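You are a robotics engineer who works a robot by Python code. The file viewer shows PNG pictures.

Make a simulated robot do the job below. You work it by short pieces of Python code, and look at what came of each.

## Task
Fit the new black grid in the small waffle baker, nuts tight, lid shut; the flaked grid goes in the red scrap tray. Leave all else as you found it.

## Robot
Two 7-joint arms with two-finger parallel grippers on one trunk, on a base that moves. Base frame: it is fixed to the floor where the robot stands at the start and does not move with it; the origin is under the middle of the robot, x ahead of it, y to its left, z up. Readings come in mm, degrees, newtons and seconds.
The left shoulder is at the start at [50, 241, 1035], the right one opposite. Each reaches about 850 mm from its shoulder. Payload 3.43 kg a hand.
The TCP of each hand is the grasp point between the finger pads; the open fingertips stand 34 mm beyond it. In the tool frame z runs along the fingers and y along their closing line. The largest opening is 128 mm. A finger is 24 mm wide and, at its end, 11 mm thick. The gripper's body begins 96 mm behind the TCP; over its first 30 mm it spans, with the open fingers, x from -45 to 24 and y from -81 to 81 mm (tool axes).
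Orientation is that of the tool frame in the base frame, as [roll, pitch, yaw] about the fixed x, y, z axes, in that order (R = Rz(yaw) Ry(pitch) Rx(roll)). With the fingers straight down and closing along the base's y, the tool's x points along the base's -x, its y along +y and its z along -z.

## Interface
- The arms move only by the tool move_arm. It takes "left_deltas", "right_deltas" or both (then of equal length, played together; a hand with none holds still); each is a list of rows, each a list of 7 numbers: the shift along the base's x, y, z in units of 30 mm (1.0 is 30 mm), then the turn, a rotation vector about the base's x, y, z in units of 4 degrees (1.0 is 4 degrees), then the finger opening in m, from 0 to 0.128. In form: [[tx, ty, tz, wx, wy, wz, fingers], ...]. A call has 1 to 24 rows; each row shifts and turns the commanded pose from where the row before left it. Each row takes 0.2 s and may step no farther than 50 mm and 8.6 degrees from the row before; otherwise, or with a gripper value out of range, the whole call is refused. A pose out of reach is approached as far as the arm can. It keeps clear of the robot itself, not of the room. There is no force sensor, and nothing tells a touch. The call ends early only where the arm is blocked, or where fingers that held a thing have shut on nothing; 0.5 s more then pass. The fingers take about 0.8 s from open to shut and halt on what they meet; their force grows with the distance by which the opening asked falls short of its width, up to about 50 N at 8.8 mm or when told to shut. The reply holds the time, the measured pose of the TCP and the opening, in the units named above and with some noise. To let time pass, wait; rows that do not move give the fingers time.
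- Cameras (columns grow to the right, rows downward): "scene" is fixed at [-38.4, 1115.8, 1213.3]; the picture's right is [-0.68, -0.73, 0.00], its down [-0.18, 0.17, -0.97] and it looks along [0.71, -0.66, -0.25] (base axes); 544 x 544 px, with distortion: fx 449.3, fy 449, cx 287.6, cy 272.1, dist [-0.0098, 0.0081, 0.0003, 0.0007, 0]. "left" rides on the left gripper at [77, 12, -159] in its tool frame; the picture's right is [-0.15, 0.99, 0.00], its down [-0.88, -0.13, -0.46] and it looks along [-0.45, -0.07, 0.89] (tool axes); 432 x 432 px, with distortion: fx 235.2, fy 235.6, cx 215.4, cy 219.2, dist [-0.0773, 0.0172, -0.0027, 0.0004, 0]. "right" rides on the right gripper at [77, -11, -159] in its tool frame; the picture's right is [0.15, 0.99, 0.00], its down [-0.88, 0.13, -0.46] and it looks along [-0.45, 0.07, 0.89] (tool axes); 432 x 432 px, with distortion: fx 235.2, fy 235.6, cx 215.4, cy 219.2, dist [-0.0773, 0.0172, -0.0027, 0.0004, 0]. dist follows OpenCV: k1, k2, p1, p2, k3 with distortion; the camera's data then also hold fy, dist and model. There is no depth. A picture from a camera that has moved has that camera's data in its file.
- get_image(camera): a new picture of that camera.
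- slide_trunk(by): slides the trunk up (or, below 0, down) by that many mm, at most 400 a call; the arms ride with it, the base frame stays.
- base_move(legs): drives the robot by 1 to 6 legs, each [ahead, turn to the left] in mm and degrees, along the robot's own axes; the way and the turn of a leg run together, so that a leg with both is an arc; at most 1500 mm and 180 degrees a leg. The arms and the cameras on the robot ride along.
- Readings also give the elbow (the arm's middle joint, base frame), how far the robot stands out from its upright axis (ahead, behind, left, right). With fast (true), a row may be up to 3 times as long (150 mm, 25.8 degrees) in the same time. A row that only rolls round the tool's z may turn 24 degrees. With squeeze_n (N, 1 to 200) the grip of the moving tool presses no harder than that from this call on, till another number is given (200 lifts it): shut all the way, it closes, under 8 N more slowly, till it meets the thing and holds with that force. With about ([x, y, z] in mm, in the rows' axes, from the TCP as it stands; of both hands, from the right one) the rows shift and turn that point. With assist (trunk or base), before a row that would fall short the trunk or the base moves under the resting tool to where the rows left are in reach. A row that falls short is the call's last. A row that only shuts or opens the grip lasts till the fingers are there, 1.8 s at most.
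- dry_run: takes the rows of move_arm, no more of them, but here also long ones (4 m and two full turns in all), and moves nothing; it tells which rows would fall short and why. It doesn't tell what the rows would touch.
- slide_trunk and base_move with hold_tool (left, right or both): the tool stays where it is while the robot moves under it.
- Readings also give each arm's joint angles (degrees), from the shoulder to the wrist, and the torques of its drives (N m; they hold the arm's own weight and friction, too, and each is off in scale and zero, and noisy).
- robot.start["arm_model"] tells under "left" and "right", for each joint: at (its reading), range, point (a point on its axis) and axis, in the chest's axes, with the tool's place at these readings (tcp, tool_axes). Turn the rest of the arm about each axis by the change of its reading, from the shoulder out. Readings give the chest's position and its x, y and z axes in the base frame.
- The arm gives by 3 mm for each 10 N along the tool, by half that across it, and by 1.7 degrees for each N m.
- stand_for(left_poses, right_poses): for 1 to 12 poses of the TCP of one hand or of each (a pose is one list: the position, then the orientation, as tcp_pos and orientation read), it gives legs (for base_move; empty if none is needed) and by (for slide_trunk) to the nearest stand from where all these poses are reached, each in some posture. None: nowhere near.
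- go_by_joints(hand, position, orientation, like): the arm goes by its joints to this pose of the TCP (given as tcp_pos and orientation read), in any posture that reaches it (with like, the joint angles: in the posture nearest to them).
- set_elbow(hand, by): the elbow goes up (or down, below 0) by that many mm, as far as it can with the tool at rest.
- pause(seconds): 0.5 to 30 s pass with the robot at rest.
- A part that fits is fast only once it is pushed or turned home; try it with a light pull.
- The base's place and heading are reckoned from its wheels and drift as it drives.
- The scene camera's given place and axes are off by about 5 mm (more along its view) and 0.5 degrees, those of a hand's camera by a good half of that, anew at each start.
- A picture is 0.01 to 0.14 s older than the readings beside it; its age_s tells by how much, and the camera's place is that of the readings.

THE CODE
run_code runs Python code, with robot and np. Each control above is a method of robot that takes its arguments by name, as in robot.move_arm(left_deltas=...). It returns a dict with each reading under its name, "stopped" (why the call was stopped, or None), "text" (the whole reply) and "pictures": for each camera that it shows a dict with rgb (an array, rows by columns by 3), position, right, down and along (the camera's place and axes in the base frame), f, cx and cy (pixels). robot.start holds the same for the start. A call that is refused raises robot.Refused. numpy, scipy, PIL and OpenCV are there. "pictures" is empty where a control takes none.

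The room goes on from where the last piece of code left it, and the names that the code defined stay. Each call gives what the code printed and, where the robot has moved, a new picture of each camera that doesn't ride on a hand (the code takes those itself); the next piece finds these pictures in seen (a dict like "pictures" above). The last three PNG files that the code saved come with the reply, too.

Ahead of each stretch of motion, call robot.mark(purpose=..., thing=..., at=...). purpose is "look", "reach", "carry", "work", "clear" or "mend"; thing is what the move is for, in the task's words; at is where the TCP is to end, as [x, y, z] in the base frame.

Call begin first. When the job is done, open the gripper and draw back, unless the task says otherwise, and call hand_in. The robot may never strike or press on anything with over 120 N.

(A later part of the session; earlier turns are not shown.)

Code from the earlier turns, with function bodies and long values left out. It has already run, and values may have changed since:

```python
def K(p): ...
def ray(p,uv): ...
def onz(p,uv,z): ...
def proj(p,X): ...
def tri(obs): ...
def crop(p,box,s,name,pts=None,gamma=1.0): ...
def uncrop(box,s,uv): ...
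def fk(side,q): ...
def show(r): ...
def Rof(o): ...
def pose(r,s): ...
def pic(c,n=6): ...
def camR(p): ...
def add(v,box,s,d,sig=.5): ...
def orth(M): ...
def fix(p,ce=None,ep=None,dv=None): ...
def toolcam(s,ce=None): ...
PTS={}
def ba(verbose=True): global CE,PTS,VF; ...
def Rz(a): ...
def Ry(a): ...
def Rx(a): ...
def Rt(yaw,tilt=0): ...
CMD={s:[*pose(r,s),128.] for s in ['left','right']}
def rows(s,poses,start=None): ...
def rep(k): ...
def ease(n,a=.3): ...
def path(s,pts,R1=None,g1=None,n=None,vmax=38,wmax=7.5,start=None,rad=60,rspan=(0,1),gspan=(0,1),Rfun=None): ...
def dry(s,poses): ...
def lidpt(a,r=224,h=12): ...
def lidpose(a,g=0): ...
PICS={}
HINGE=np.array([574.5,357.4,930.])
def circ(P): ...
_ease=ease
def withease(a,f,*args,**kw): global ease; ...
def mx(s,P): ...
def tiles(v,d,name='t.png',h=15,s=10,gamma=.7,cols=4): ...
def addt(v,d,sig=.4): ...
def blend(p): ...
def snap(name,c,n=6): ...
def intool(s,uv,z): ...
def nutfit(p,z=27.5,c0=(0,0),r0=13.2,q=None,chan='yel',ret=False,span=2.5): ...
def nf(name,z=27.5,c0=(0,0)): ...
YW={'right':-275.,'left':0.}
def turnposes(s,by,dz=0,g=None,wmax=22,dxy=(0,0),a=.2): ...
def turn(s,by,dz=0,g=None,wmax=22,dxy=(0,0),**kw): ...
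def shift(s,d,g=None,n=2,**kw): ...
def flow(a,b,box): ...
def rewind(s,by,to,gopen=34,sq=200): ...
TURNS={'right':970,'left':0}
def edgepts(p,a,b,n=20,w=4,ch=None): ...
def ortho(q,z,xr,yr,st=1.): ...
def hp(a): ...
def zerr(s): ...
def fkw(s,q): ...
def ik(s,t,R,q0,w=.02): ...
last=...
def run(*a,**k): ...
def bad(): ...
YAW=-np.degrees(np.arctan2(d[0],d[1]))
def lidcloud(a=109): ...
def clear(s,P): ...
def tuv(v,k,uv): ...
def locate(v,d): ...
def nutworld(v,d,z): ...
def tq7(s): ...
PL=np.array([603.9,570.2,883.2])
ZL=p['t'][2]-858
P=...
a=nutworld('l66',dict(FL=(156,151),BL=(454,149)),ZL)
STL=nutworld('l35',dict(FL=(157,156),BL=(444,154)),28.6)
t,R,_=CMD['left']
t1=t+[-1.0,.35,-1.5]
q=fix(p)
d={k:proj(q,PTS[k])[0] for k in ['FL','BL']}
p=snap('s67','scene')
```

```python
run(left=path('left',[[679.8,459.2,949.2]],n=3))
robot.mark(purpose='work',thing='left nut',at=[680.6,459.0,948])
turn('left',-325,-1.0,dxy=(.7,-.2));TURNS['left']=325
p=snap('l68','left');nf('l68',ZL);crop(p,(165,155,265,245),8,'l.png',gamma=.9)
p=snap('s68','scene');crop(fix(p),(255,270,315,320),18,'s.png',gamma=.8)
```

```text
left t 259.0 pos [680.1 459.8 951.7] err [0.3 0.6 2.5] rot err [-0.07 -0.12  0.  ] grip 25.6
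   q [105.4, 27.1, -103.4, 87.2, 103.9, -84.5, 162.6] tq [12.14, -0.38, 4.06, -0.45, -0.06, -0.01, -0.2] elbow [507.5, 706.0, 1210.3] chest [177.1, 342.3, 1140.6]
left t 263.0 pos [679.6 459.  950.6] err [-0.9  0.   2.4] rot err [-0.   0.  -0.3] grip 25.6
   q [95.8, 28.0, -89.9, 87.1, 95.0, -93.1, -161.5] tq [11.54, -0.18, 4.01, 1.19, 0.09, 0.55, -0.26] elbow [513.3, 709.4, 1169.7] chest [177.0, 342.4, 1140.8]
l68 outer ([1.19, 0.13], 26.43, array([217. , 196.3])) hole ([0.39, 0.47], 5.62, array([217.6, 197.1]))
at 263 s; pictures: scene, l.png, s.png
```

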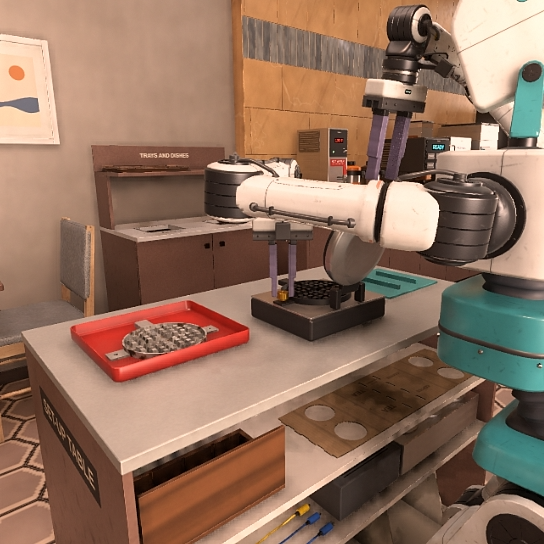

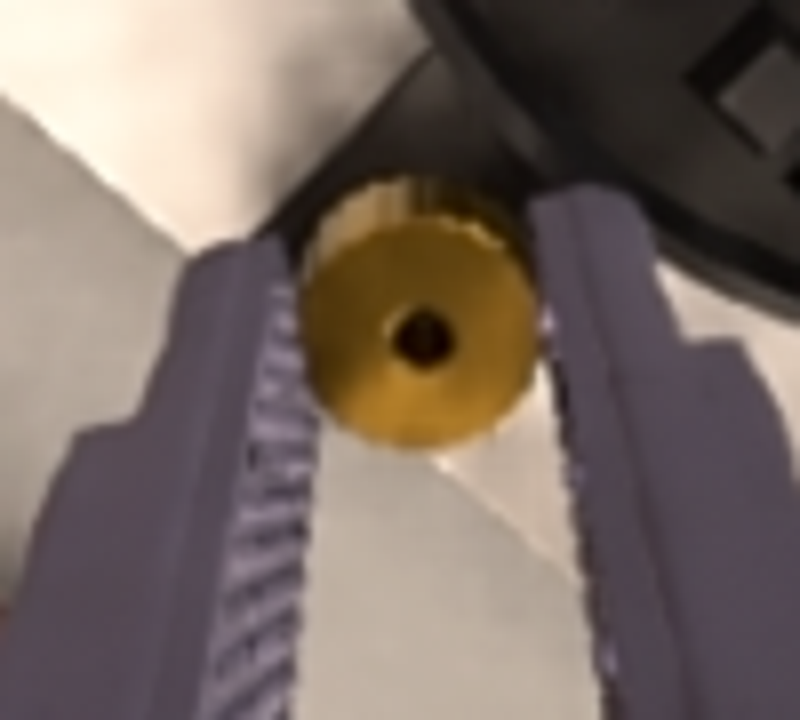

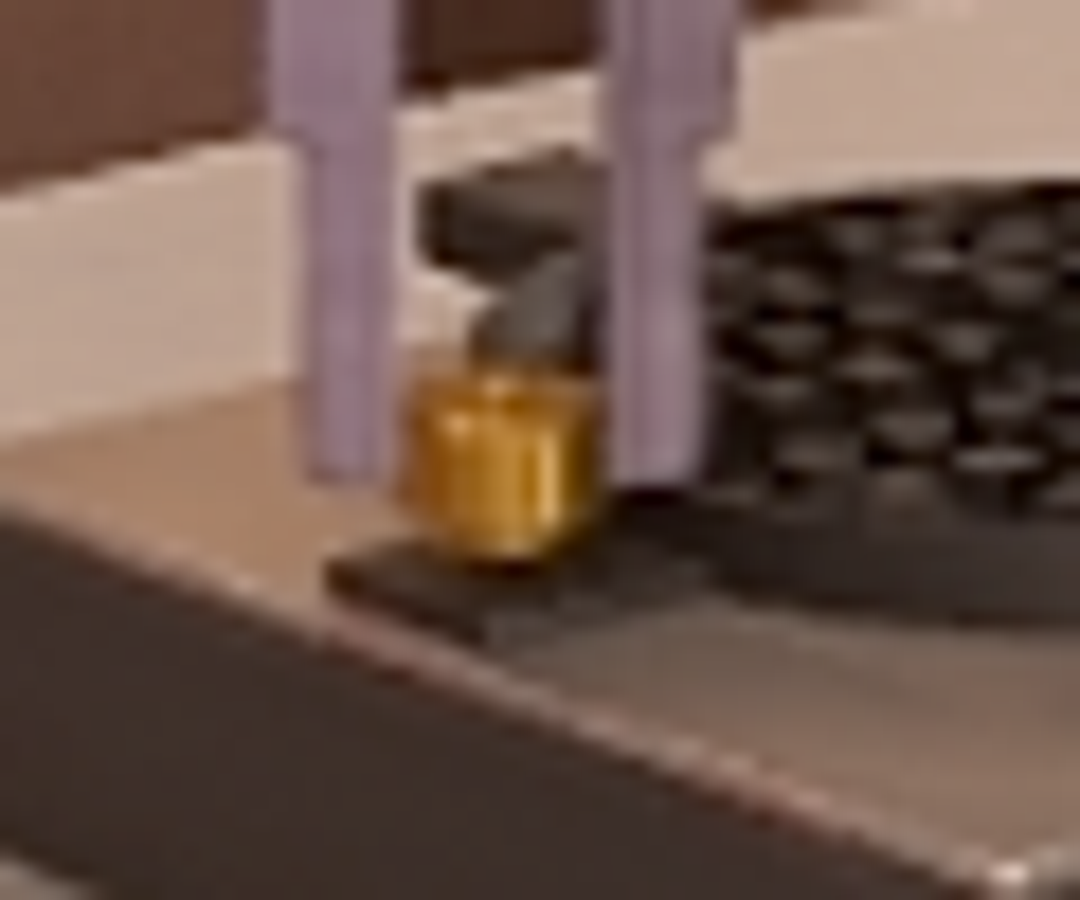

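```python
for i in range(3):
    rewind('left',104-YW['left'],[680.4,459.0,949.4-.3*i],sq=30)
    if bad(): break
    turn('left',-326,-1.0);TURNS['left']+=326
    n='l69_%d'%i;p=snap(n,'left');nf(n,26.8);crop(p,(165,155,265,245),8,'l.png',gamma=.9)
    if bad() or abs(tq7('left')+.19)>.22: break
print(TURNS,YW)
p=snap('s69','scene');crop(fix(p),(255,270,315,320),18,'s.png',gamma=.8)
```

```text
left t 268.2 pos [681.8 459.7 950.8] err [1.4 0.7 1.4] rot err [-0.05 -0.22 -0.1 ] grip 26.1
   q [105.2, 27.2, -103.5, 87.3, 103.7, -84.3, 162.5] tq [13.25, -0.2, 4.17, -0.29, 0.09, 0.12, -0.26] elbow [507.5, 704.4, 1212.2] chest [176.8, 342.9, 1140.9]
left t 272.3 pos [679.8 459.6 948. ] err [-0.6  0.6 -0.4] rot err [-0.15  0.13  0.1 ] grip 26.1
   q [96.1, 28.1, -90.6, 87.1, 95.4, -92.5, -162.2] tq [12.37, 0.38, 3.96, 0.94, -0.45, -0.1, -0.21] elbow [513.3, 708.3, 1167.4] chest [176.6, 342.9, 1140.4]
l69_0 outer ([0.85, 0.26], 26.91, array([217.2, 196.4])) hole ([0.1, 0.61], 6.29, array([217.8, 197.1]))
left t 277.7 pos [680.  460.3 948.4] err [-0.4  1.3 -0.7] rot err [0.05 0.22 0.  ] grip 26.3
   q [104.4, 27.2, -102.7, 86.9, 103.3, -85.0, 162.4] tq [13.59, 0.09, 4.42, -0.21, 0.04, 0.17, -0.18] elbow [508.4, 705.9, 1206.4] chest [176.6, 344.6, 1140.1]
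left t 281.9 pos [680.6 460.2 948.6] err [0.2 1.2 0.5] rot err [-0.14 -0.01 -0.  ] grip 26.3
   q [95.5, 28.2, -90.1, 87.3, 94.8, -92.7, -162.1] tq [12.91, -0.12, 4.01, 0.31, -0.21, 0.94, -0.26] elbow [513.1, 709.0, 1166.9] chest [176.2, 344.6, 1139.8]
l69_1 outer ([1.25, 0.46], 27.0, array([217.4, 195.9])) hole ([0.63, 0.55], 6.36, array([217.6, 196.6]))
left t 287.3 pos [680.4 459.2 948.4] err [ 0.   0.2 -0.4] rot err [0.07 0.12 0.1 ] grip 26.1
   q [104.5, 27.1, -103.0, 86.9, 103.4, -84.7, 162.5] tq [13.45, -0.12, 4.47, 0.01, -0.02, 0.08, -0.19] elbow [506.0, 702.7, 1209.5] chest [176.5, 344.6, 1139.9]
left t 291.4 pos [680.6 458.8 947.9] err [ 0.2 -0.2  0.1] rot err [-0.01  0.14 -0.2 ] grip 26.1
   q [95.4, 28.0, -90.0, 87.0, 94.8, -92.8, -162.4] tq [12.52, 1.14, 4.14, 0.22, -0.82, -0.13, -0.2] elbow [512.5, 710.3, 1168.3] chest [176.2, 344.4, 1139.9]
l69_2 outer ([0.86, 0.23], 26.69, array([217.2, 196.4])) hole ([-0.04, 0.52], 6.0, array([217.7, 197.3]))
{'right': 1471, 'left': 1303} {'right': np.float64(-2.4589481545978455), 'left': -222}
at 291 s; pictures: scene, l.png, s.png
```

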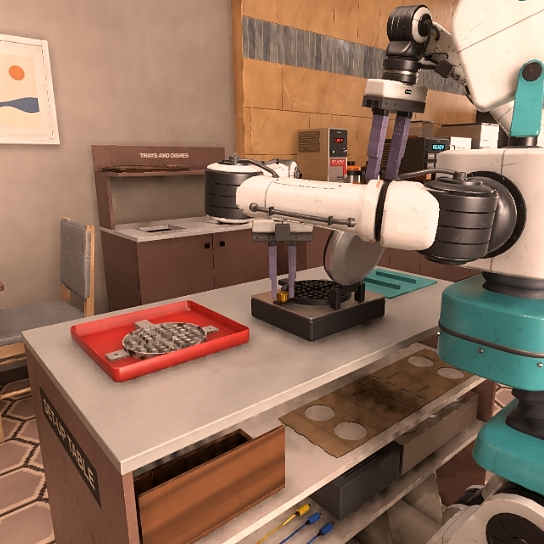

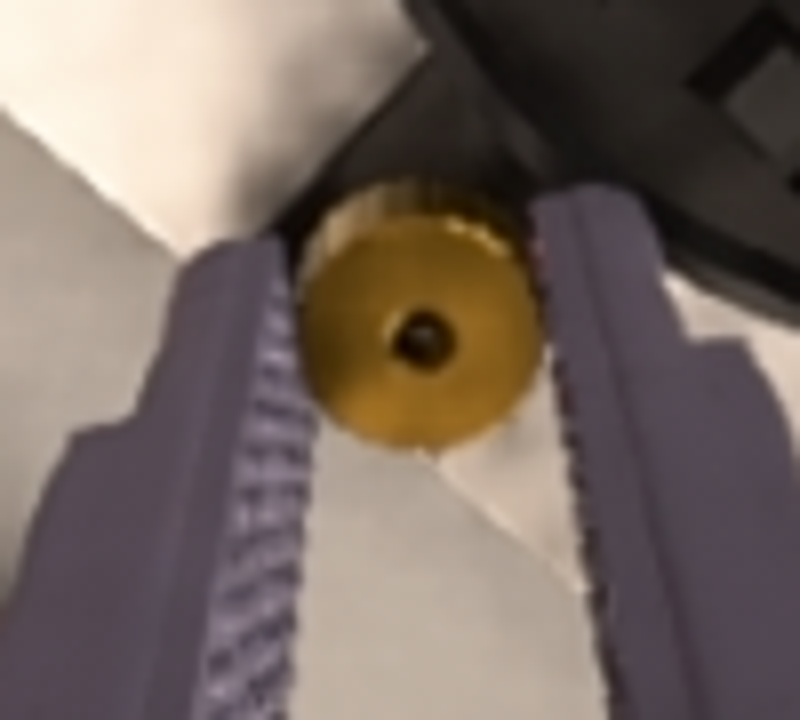

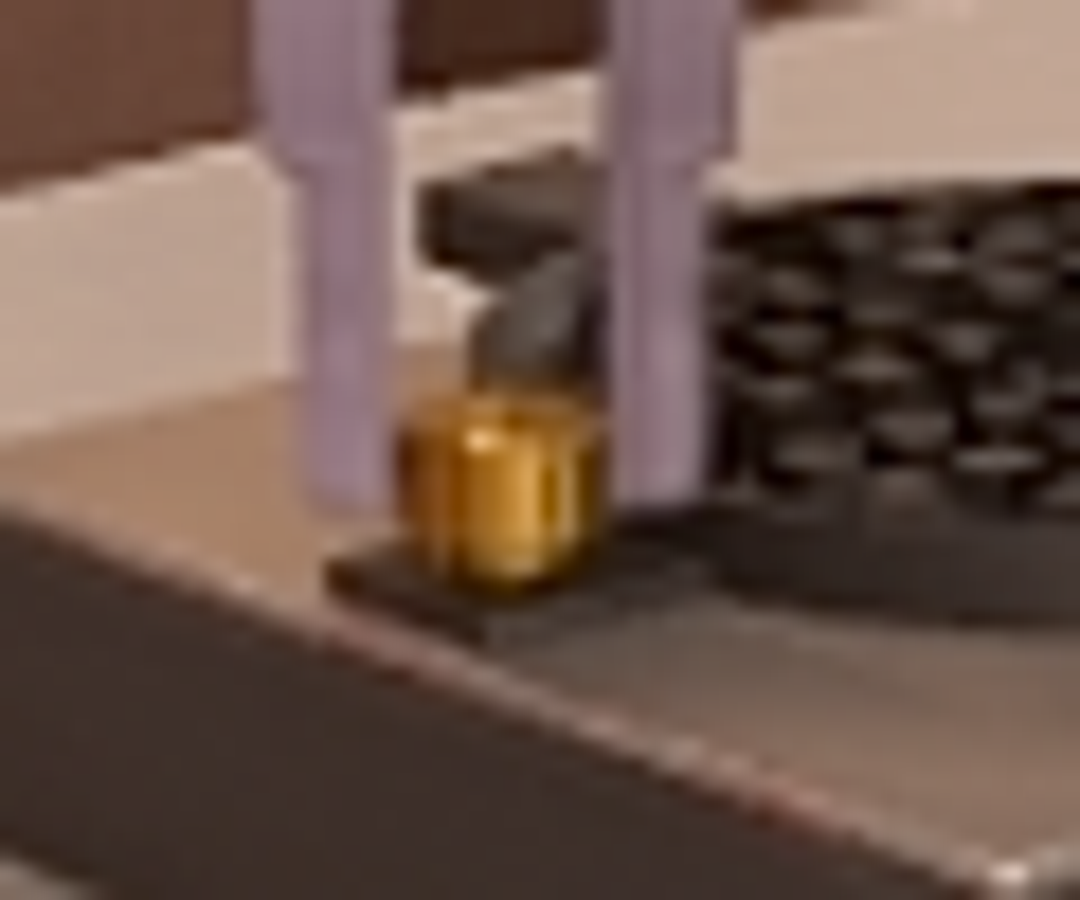

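```python
rewind('left',104-YW['left'],[680.5,459.0,949.0],sq=200)
snap('s70','scene')
turn('left',-150,-.4,wmax=15);TURNS['left']+=150
for i in range(3):
    if bad() or abs(tq7('left')+.19)>.22: break
    turn('left',-40,-.1,wmax=9);TURNS['left']+=40
print(TURNS,YW)
p=snap('l71','left');nf('l71',27);crop(p,(165,155,265,245),8,'l.png',gamma=.9)
snap('s71','scene');print(flow('s70','s71',(295,312,390,345)))
```

```text
left t 296.6 pos [680.8 459.3 948.3] err [ 0.3  0.3 -0.7] rot err [-0.02  0.1  -0.2 ] grip 25.8
   q [104.2, 27.2, -102.5, 87.0, 103.1, -85.0, 162.4] tq [13.42, -0.22, 4.33, 0.44, 0.09, 0.12, -0.14] elbow [504.7, 704.6, 1207.6] chest [177.6, 343.0, 1140.8]
left t 299.7 pos [680.7 458.5 947.9] err [ 0.2 -0.5 -0.7] rot err [ 0.14 -0.    0.1 ] grip 25.4
   q [98.7, 27.8, -94.7, 87.1, 97.7, -89.9, 13.7] tq [12.69, 0.66, 4.31, 1.01, 0.1, -0.22, -0.22] elbow [509.9, 706.3, 1182.0] chest [177.8, 342.8, 1141.0]
left t 301.4 pos [680.9 459.  947.9] err [ 0.4  0.  -0.6] rot err [ 0.11 -0.09  0.9 ] grip 25.5
   q [98.3, 27.9, -94.0, 87.1, 97.3, -90.3, -25.5] tq [13.43, -0.34, 4.82, 0.73, -0.09, 0.04, -0.65] elbow [513.1, 706.7, 1179.7] chest [177.5, 343.1, 1140.9]
{'right': 1471, 'left': 1493} {'right': np.float64(-2.4589481545978455), 'left': -86}
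l71 outer ([-1.18, -0.08], 26.42, array([217.2, 198.5])) hole ([-0.98, -0.16], 6.3, array([217.1, 198.3]))
([0.029999999329447746, -0.009999999776482582], 1.0)
at 301 s; pictures: scene, l.png
```

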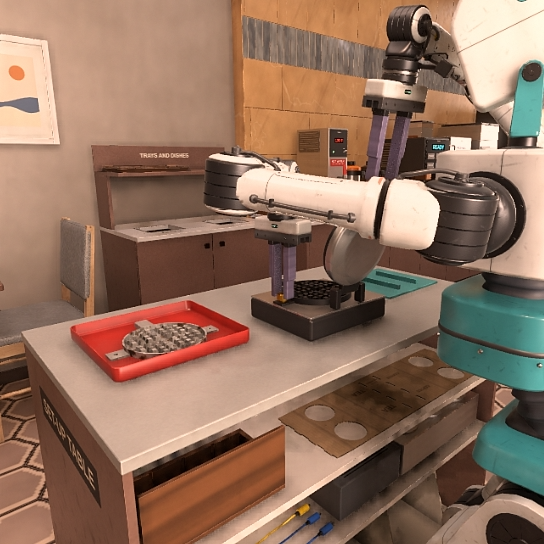

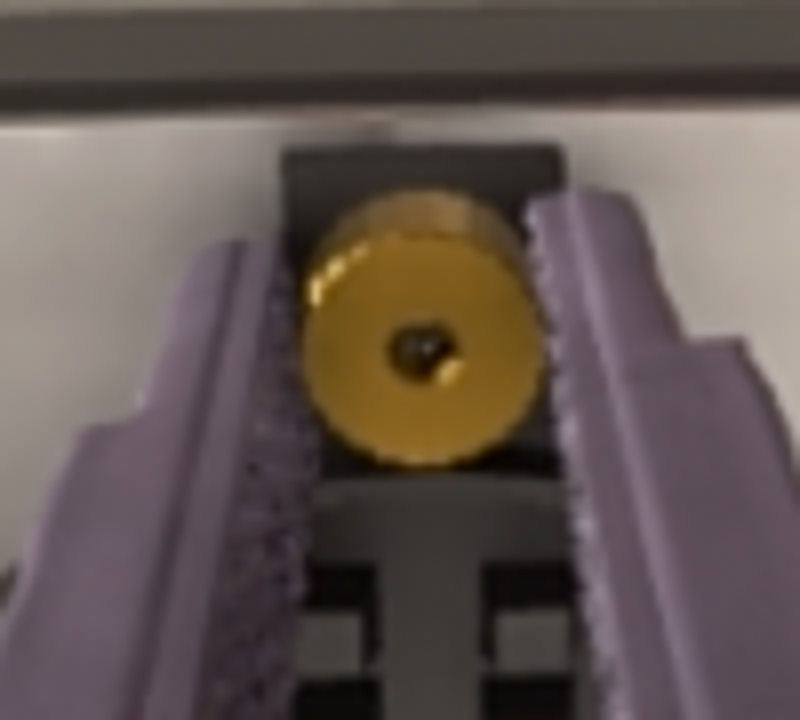

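```python
turn('left',-25,0,wmax=7)
p=snap('l72','left');nf('l72',27);crop(p,(165,155,265,245),8,'l.png',gamma=.9)
snap('s72','scene');print(flow('s70','s72',(295,312,390,345)))
p=snap('r72','right');rep('right')
def hcorn(a): return [HINGE+Rz(YAW)@Ry(-a)@np.array([243,y,h]) for y in(-16,16) for h in (3,21)]
crop(fix(p),(160,150,280,270),8,'r.png',pts=hcorn(108.5),gamma=.7)
crop(fix(PICS['r10']),(160,150,280,270),8,'r2.png',pts=hcorn(108.5),gamma=.7)
```

```text
left t 302.7 pos [681.4 460.6 948.2] err [ 0.9  1.6 -0.3] rot err [-0.13 -0.06  1.  ] grip 25.4
   q [97.0, 28.1, -92.2, 87.1, 96.0, -91.4, -50.3] tq [13.17, -0.71, 4.51, 1.04, 0.14, -0.09, -0.61] elbow [512.5, 709.5, 1175.3] chest [177.6, 343.1, 1140.9]
l72 outer ([-1.58, 0.32], 26.27, array([217.7, 198.9])) hole ([-1.25, 0.03], 5.94, array([217.3, 198.6]))
([0.019999999552965164, -0.019999999552965164], 1.0)
right t 302.7 pos [ 492.3  362.5 1209.6] err [ 0.51 -0.97 -0.97] rot err [-0.3  -0.15 -0.29] grip 49.8
   q [137.5, 8.3, -83.2, 89.9, -52.1, 101.2, -90.7] tq [9.45, 3.55, 4.74, -3.95, -0.2, 0.15, -0.01] elbow [432.4, 70.2, 1371.0] chest [177.6, 343.1, 1140.9]
at 303 s; pictures: scene, l.png, r.png, r2.png
```

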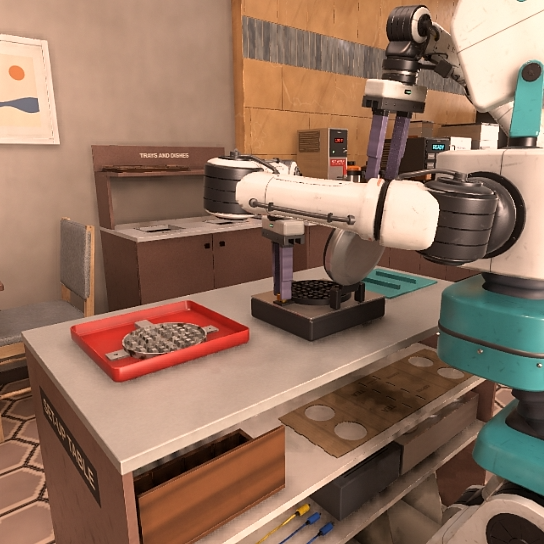

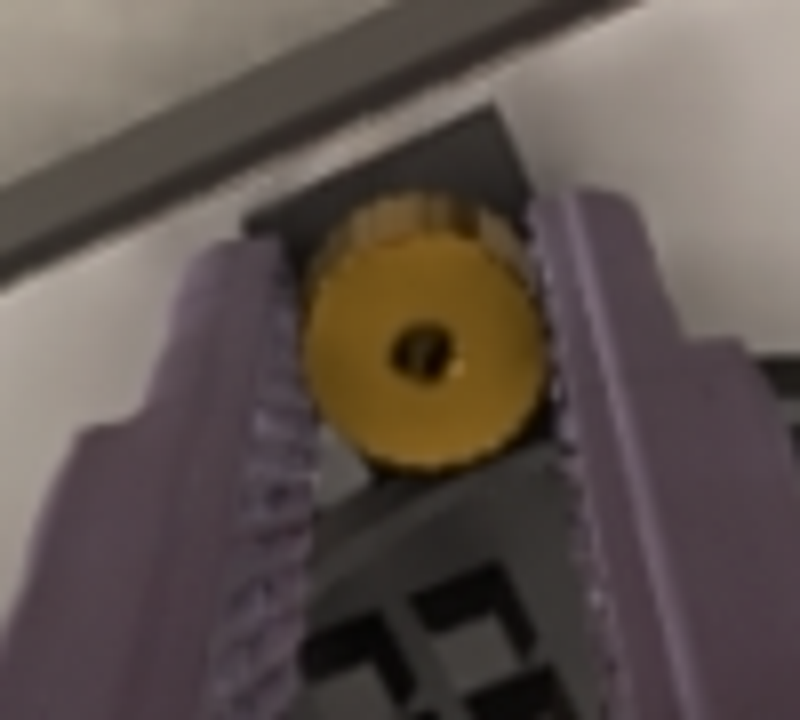

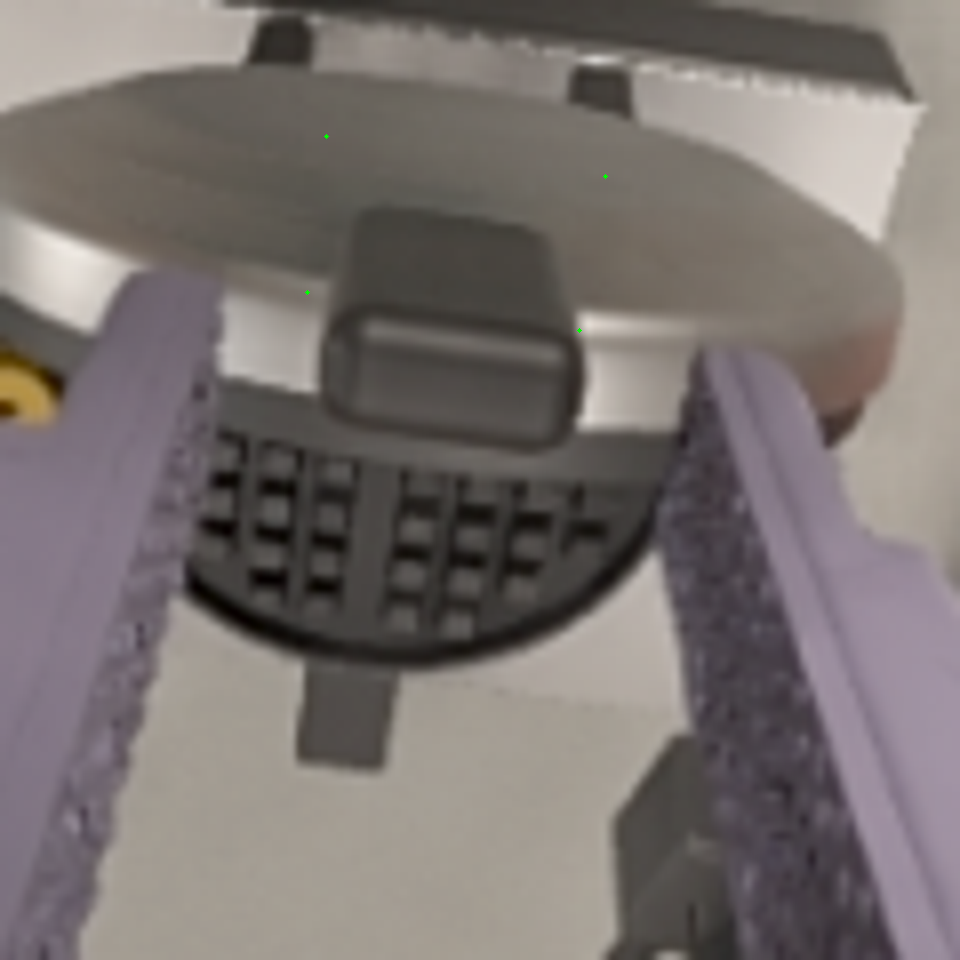

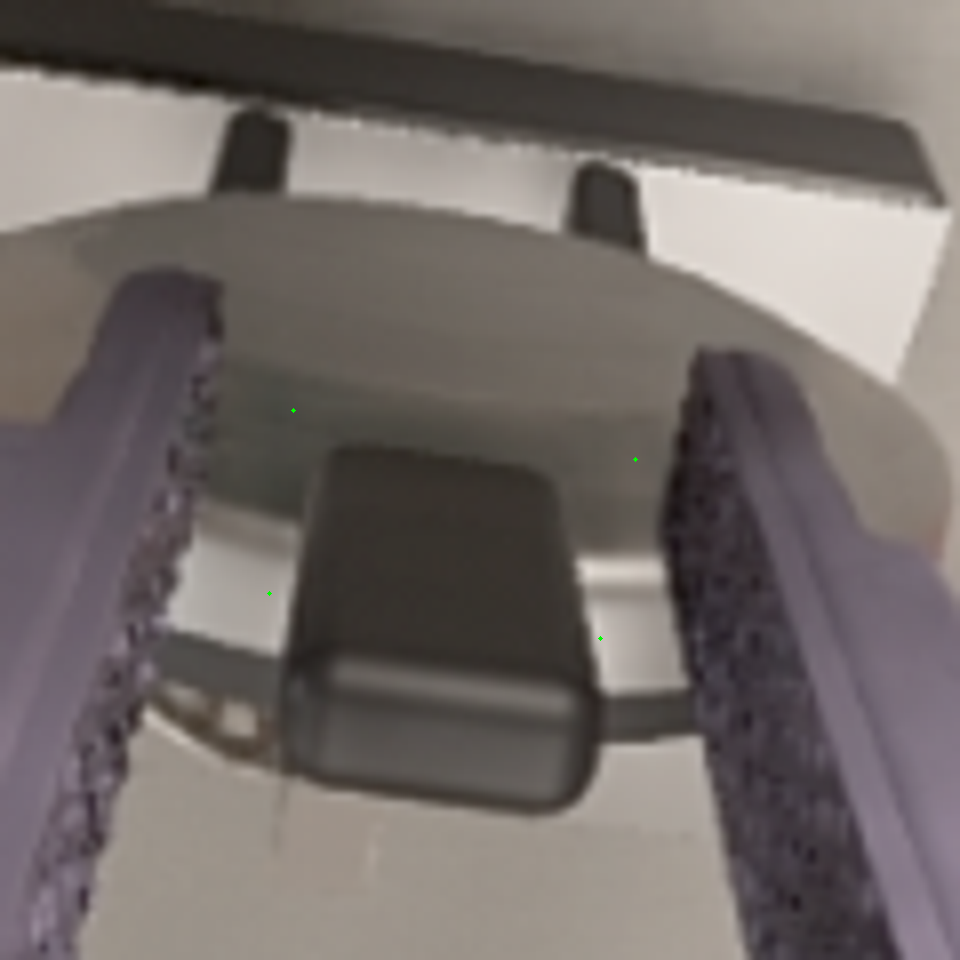

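```python
t,R,_=CMD['left']
robot.mark(purpose='clear',thing='left nut',at=[600,690,1030])
run(left=[(t,R,40)],quiet=True)
p=snap('l73','left');crop(p,(165,155,265,245),8,'l.png',gamma=.9)
P=path('left',[t+[0,0,85],[600,690,1030]],g1=60,n=11,rad=45);print(min(clear('left',P)))
run(left=P)
for v,c,w in [('r72',(452,380),(322,365,584,398)),('r10',(440,735),(279,715,601,755))]:
    q=fix(PICS[v]);o,d=ray(q,uncrop((160,150),8,c));d1=ray(q,uncrop((160,150),8,w[:2]))[1];d2=ray(q,uncrop((160,150),8,w[2:]))[1]
    print(v,[o+d*W/np.linalg.norm(d1-d2) for W in (30,31,32)])
print(tri([(fix(PICS['r72']),uncrop((160,150),8,(452,380))),(fix(PICS['r10']),uncrop((160,150),8,(440,735)))]))
p=snap('s73','scene');crop(fix(p),(240,160,420,345),6,'s.png',gamma=.8)
```

```text
28
left t 306.0 pos [ 600.1  691.6 1028.9] err [ 0.1  1.6 -1.1] rot err [ 0.09 -0.04 -0.1 ] grip 58.3
   q [107.3, 67.3, -88.2, 104.9, 101.2, -105.2, -71.3] tq [9.14, -2.03, 4.34, 0.6, -0.13, -0.03, -0.19] elbow [365.5, 857.2, 1179.9] chest [177.6, 343.0, 1141.1]
r72 [array([ 498.3,  362.4, 1168.5]), array([ 502. ,  362.6, 1162.4]), array([ 505.7,  362.8, 1156.2])]
r10 [array([ 500.2,  362.1, 1169.9]), array([ 504.1,  362.4, 1165.6]), array([ 508.1,  362.7, 1161.3])]
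(array([ 491.8,  361.8, 1179.1]), [np.float64(0.2717717668162416), np.float64(0.2717717668162826)])
at 306 s; pictures: scene, l.png, s.png
```

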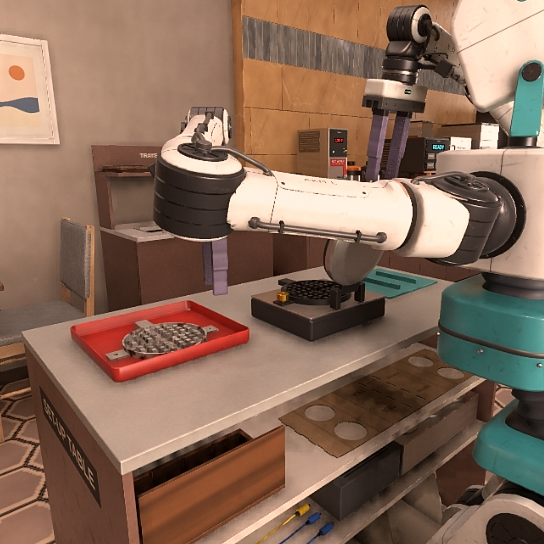

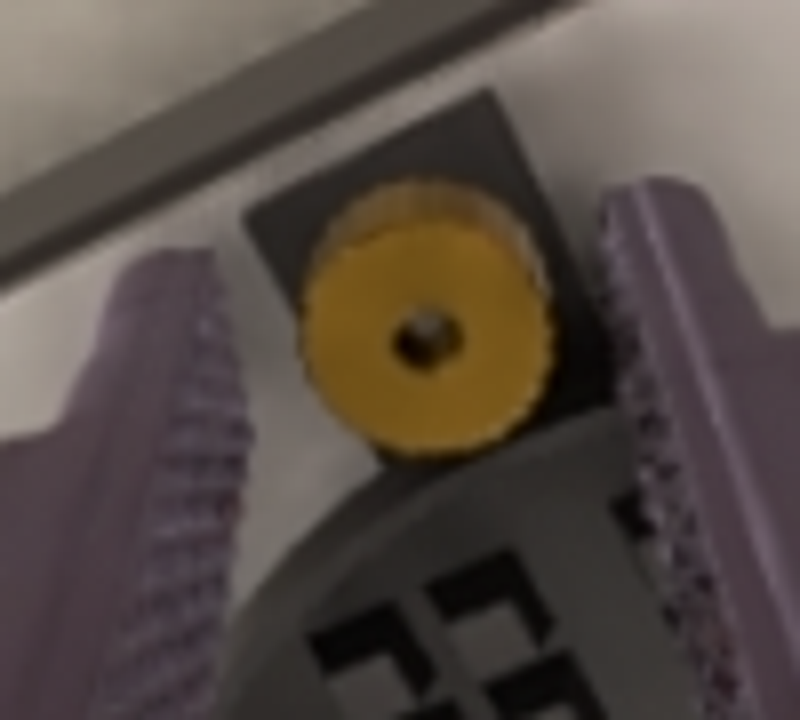

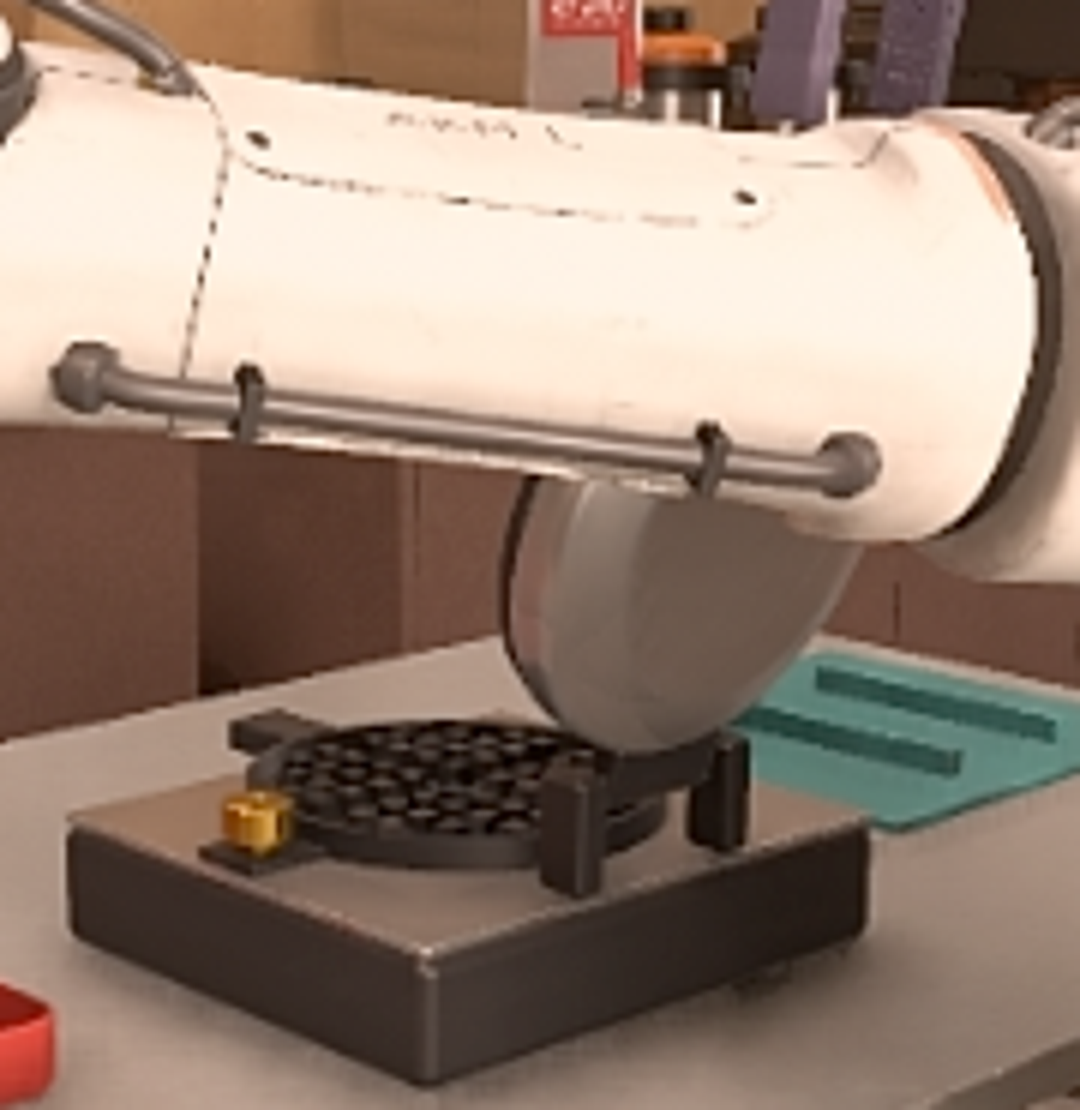

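```python
HINGE=np.array([574.5,359.4,932.3])
def lidpt(a,r=222,h=11): return HINGE+Rz(YAW)@Ry(-a)@np.array([r,0,h])
t,R,_=lidpose(105)
robot.mark(purpose='reach',thing='waffle baker lid handle',at=t.tolist())
P=path('right',[t],R,44,n=5);run(right=P+[P[-1],(t,R,0)],squeeze_n=22)
p=snap('r74','right');crop(fix(p),(130,130,300,290),6,'r0.png',gamma=.7,pts=[lidpt(104.5,243)])
if 26<last['right_grip_width']<35:
    robot.mark(purpose='work',thing='waffle baker lid',at=lidpose(0)[0].tolist())
    run(right=[lidpose(a) for a in 105-58*ease(11)])
    p=snap('r75','right');crop(fix(p),(130,130,300,290),6,'r.png',gamma=.7,pts=[lidpt(47,243,19),lidpt(47,181,19)])
    p=snap('s75','scene');crop(fix(p),(230,180,420,345),6,'s.png',gamma=.8,pts=[PTS[k] for k in ['FL','BL','FR']])
```

```text
right t 308.1 pos [ 503.3  362.3 1159.1] err [-0.06 -0.16 -2.52] rot err [0.1  0.1  0.08] grip 32.0
   q [133.8, 9.9, -86.7, 97.0, -55.6, 94.5, -88.8] tq [9.88, 4.36, 4.36, -3.46, -0.09, 0.87, 0.04] elbow [447.4, 64.7, 1358.5] chest [177.6, 343.5, 1141.0]
right t 310.7 pos [ 715.4  352.8 1119.9] err [ 2.15 -0.64  0.3 ] rot err [0.   0.12 0.16] grip 32.0
   q [119.9, 2.1, -97.0, 62.7, -73.5, 91.8, -118.5] tq [12.1, 4.51, 2.42, -1.54, -0.09, 1.55, 0.06] elbow [496.3, 109.3, 1295.6] chest [176.4, 344.5, 1141.9]
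at 311 s; pictures: scene, r0.png, r.png, s.png
```

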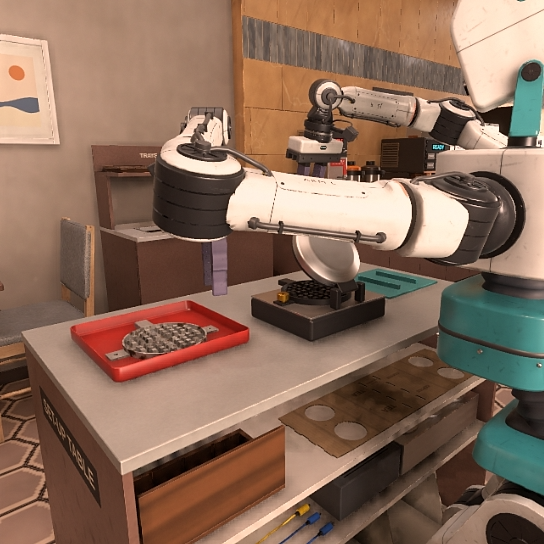

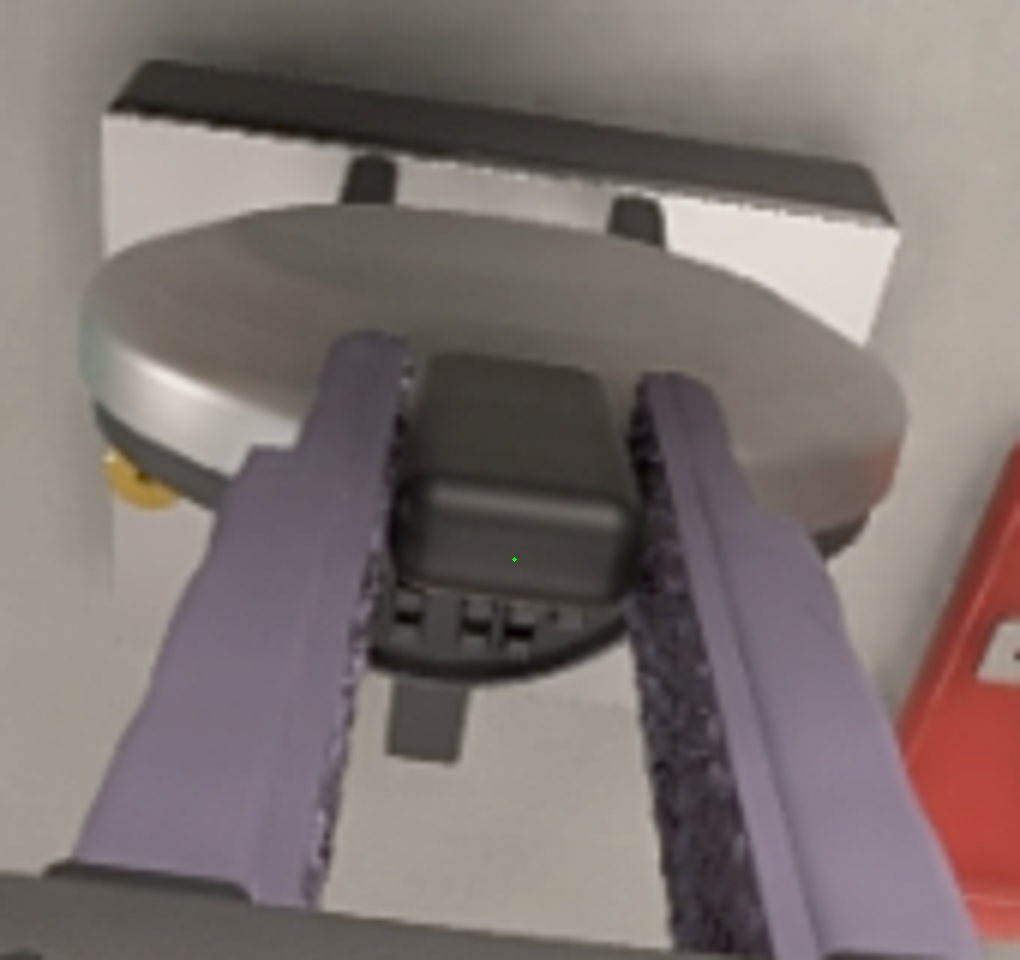

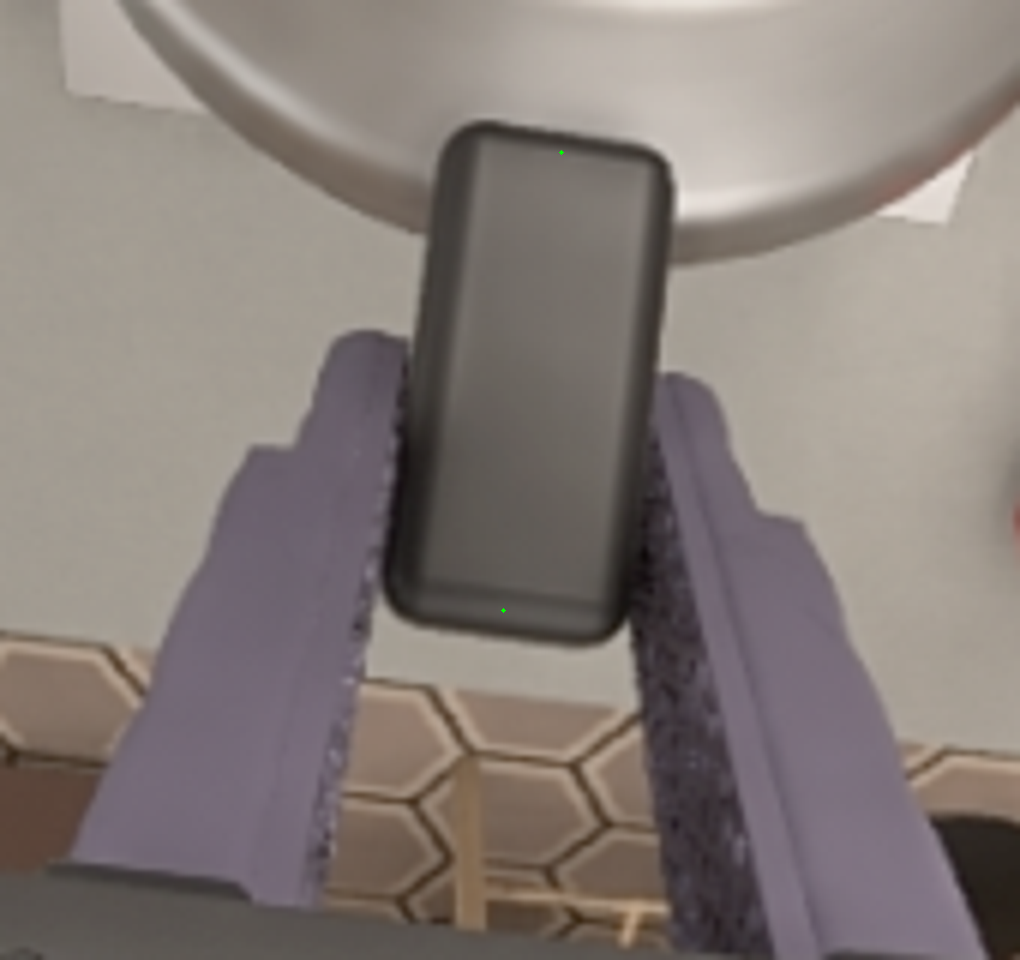

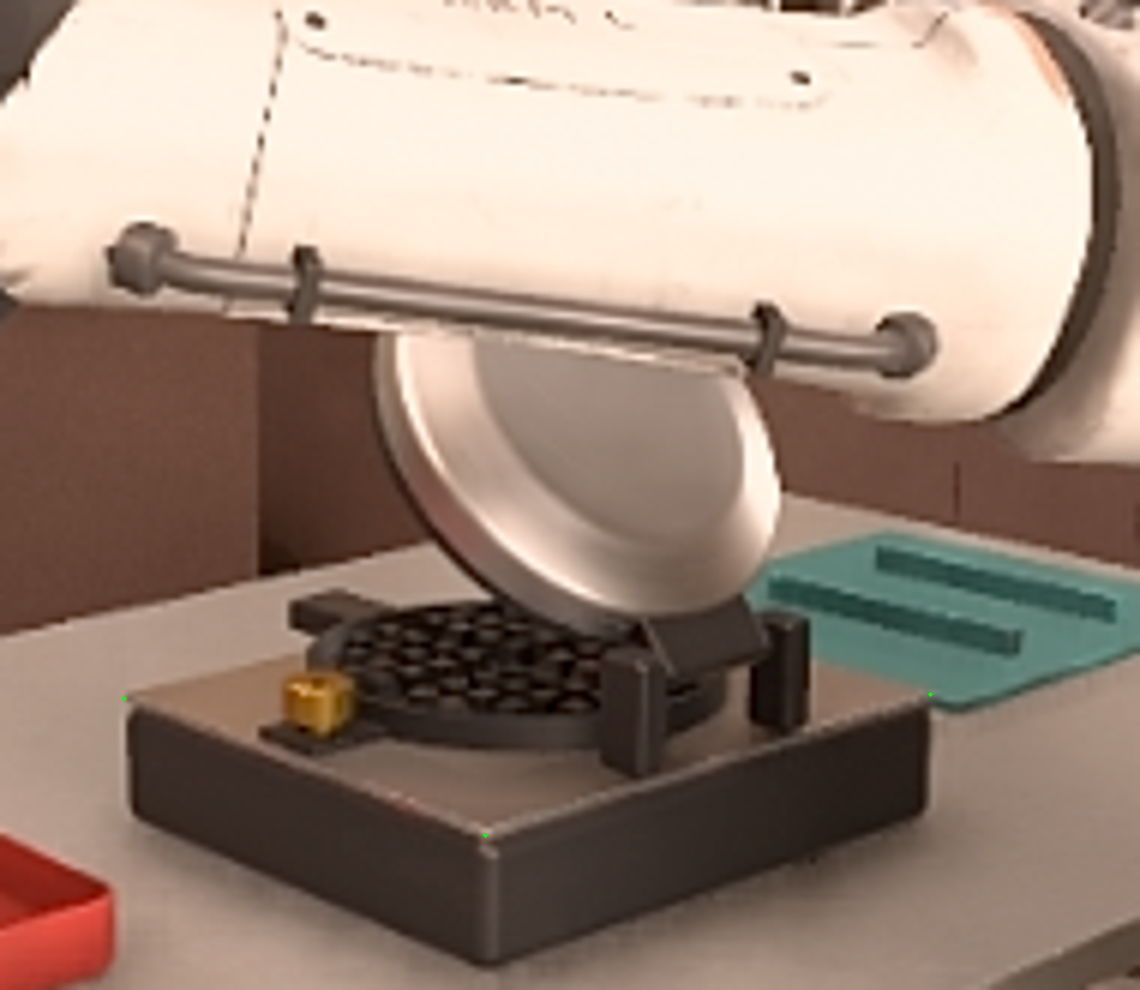

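```python
run(right=[lidpose(a) for a in 47-47.8*_ease(12,.45)])
p=snap('r76','right');crop(fix(p),(0,0,432,300),3,'r.png',gamma=.7,pts=[PTS[k] for k in ['HL','HR','hL','hR','BL','BR']])
p=snap('s76','scene');crop(fix(p),(245,250,395,345),9,'s.png',gamma=.7,pts=[PTS[k] for k in ['FL','BL','FR']])
print(flow('s4','s76',(292,266,345,292)))
```

```text
right t 313.5 pos [796.  349.2 955.9] err [ 5.15 -0.91 -1.41] rot err [-0.01 -0.14 -0.24] grip 32.0
   q [103.6, -1.2, -107.4, 55.8, -84.3, 73.4, -121.2] tq [14.2, 2.22, 3.76, 0.52, 0.86, 2.25, -0.02] elbow [526.0, 122.3, 1208.3] chest [177.6, 343.1, 1140.9]
([0.47999998927116394, -0.8500000238418579], 0.964)
at 313 s; pictures: scene, r.png, s.png
```

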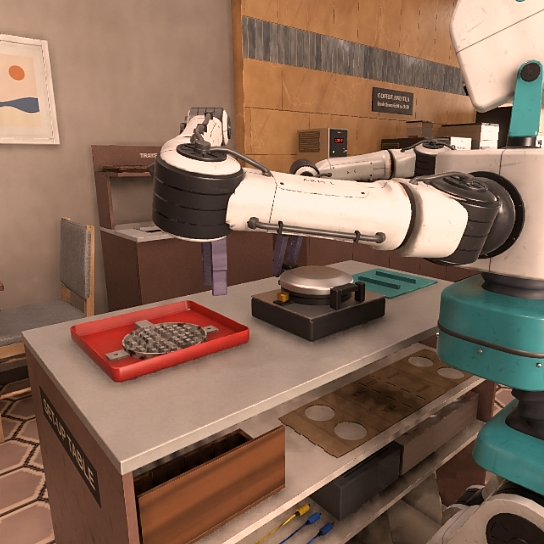

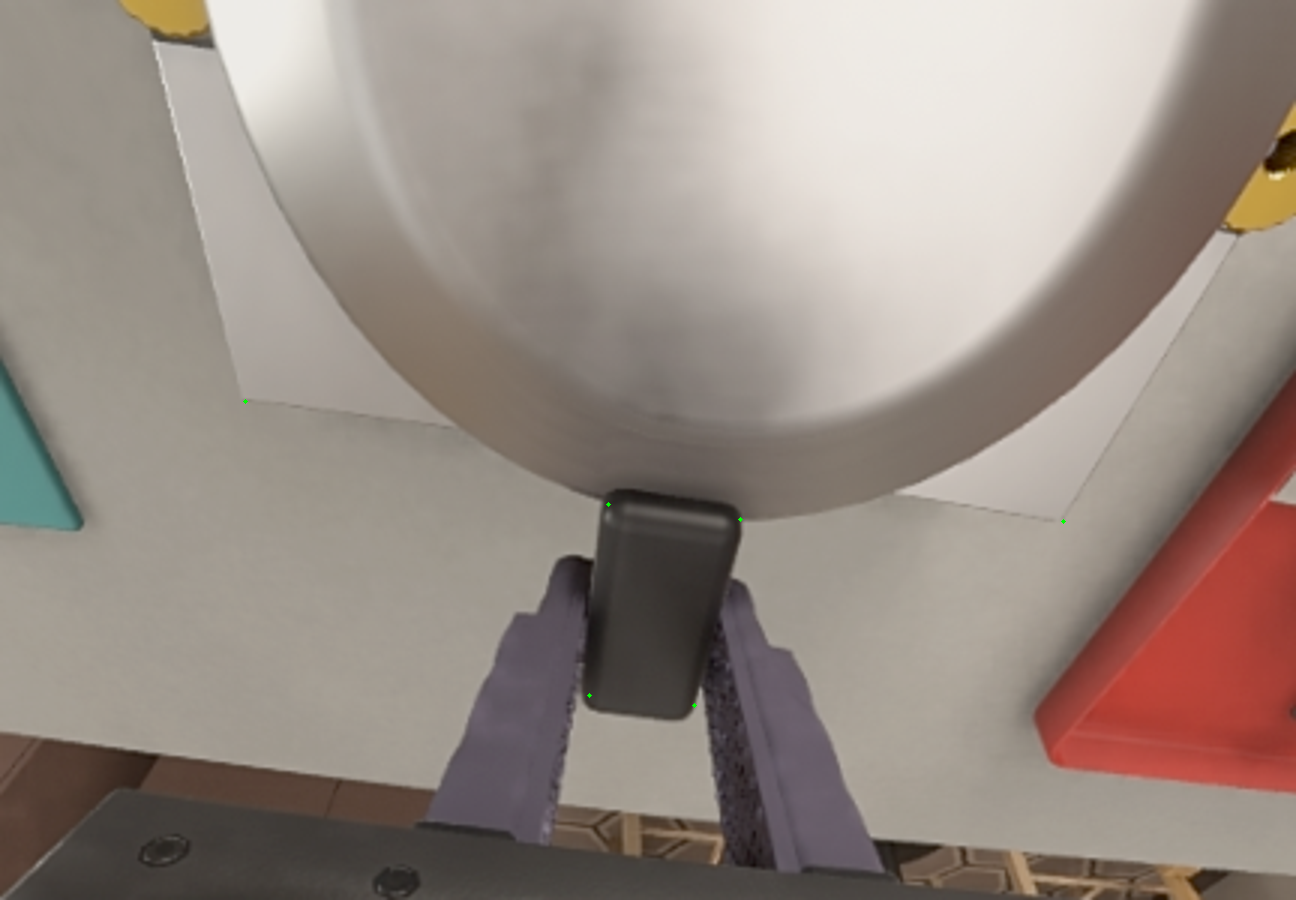

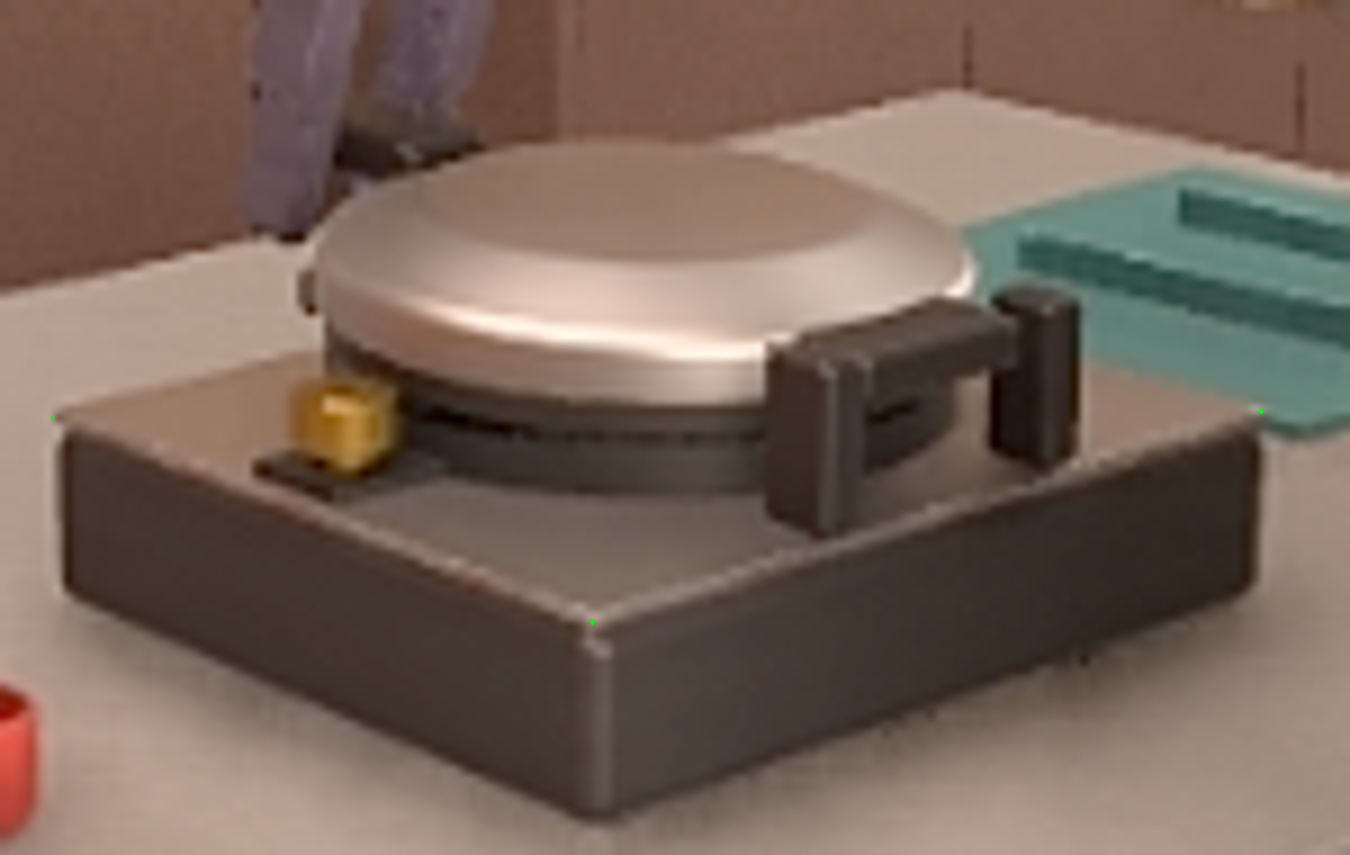

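```python
shift('right',[4,-.5,-7],n=3)
p=snap('s77','scene');crop(fix(p),(245,250,395,345),9,'s.png',gamma=.7,pts=[PTS[k] for k in ['FL','BL','FR']])
print(flow('s4','s77',(292,266,345,292)),flow('s4','s77',(295,315,380,345)))
```

```text
right t 314.2 pos [796.9 348.7 950.5] err [ 2.05 -0.91  0.19] rot err [ 0.2   0.15 -0.08] grip 32.0
   q [102.7, -1.5, -107.6, 55.0, -84.4, 73.1, -121.6] tq [15.13, 3.92, 2.49, -1.6, -0.4, 1.4, -0.02] elbow [525.2, 124.8, 1203.6] chest [176.8, 344.2, 1140.1]
([0.3100000023841858, -0.07999999821186066], 0.989) ([0.10000000149011612, -0.07999999821186066], 0.997)
at 314 s; pictures: scene, s.png
```

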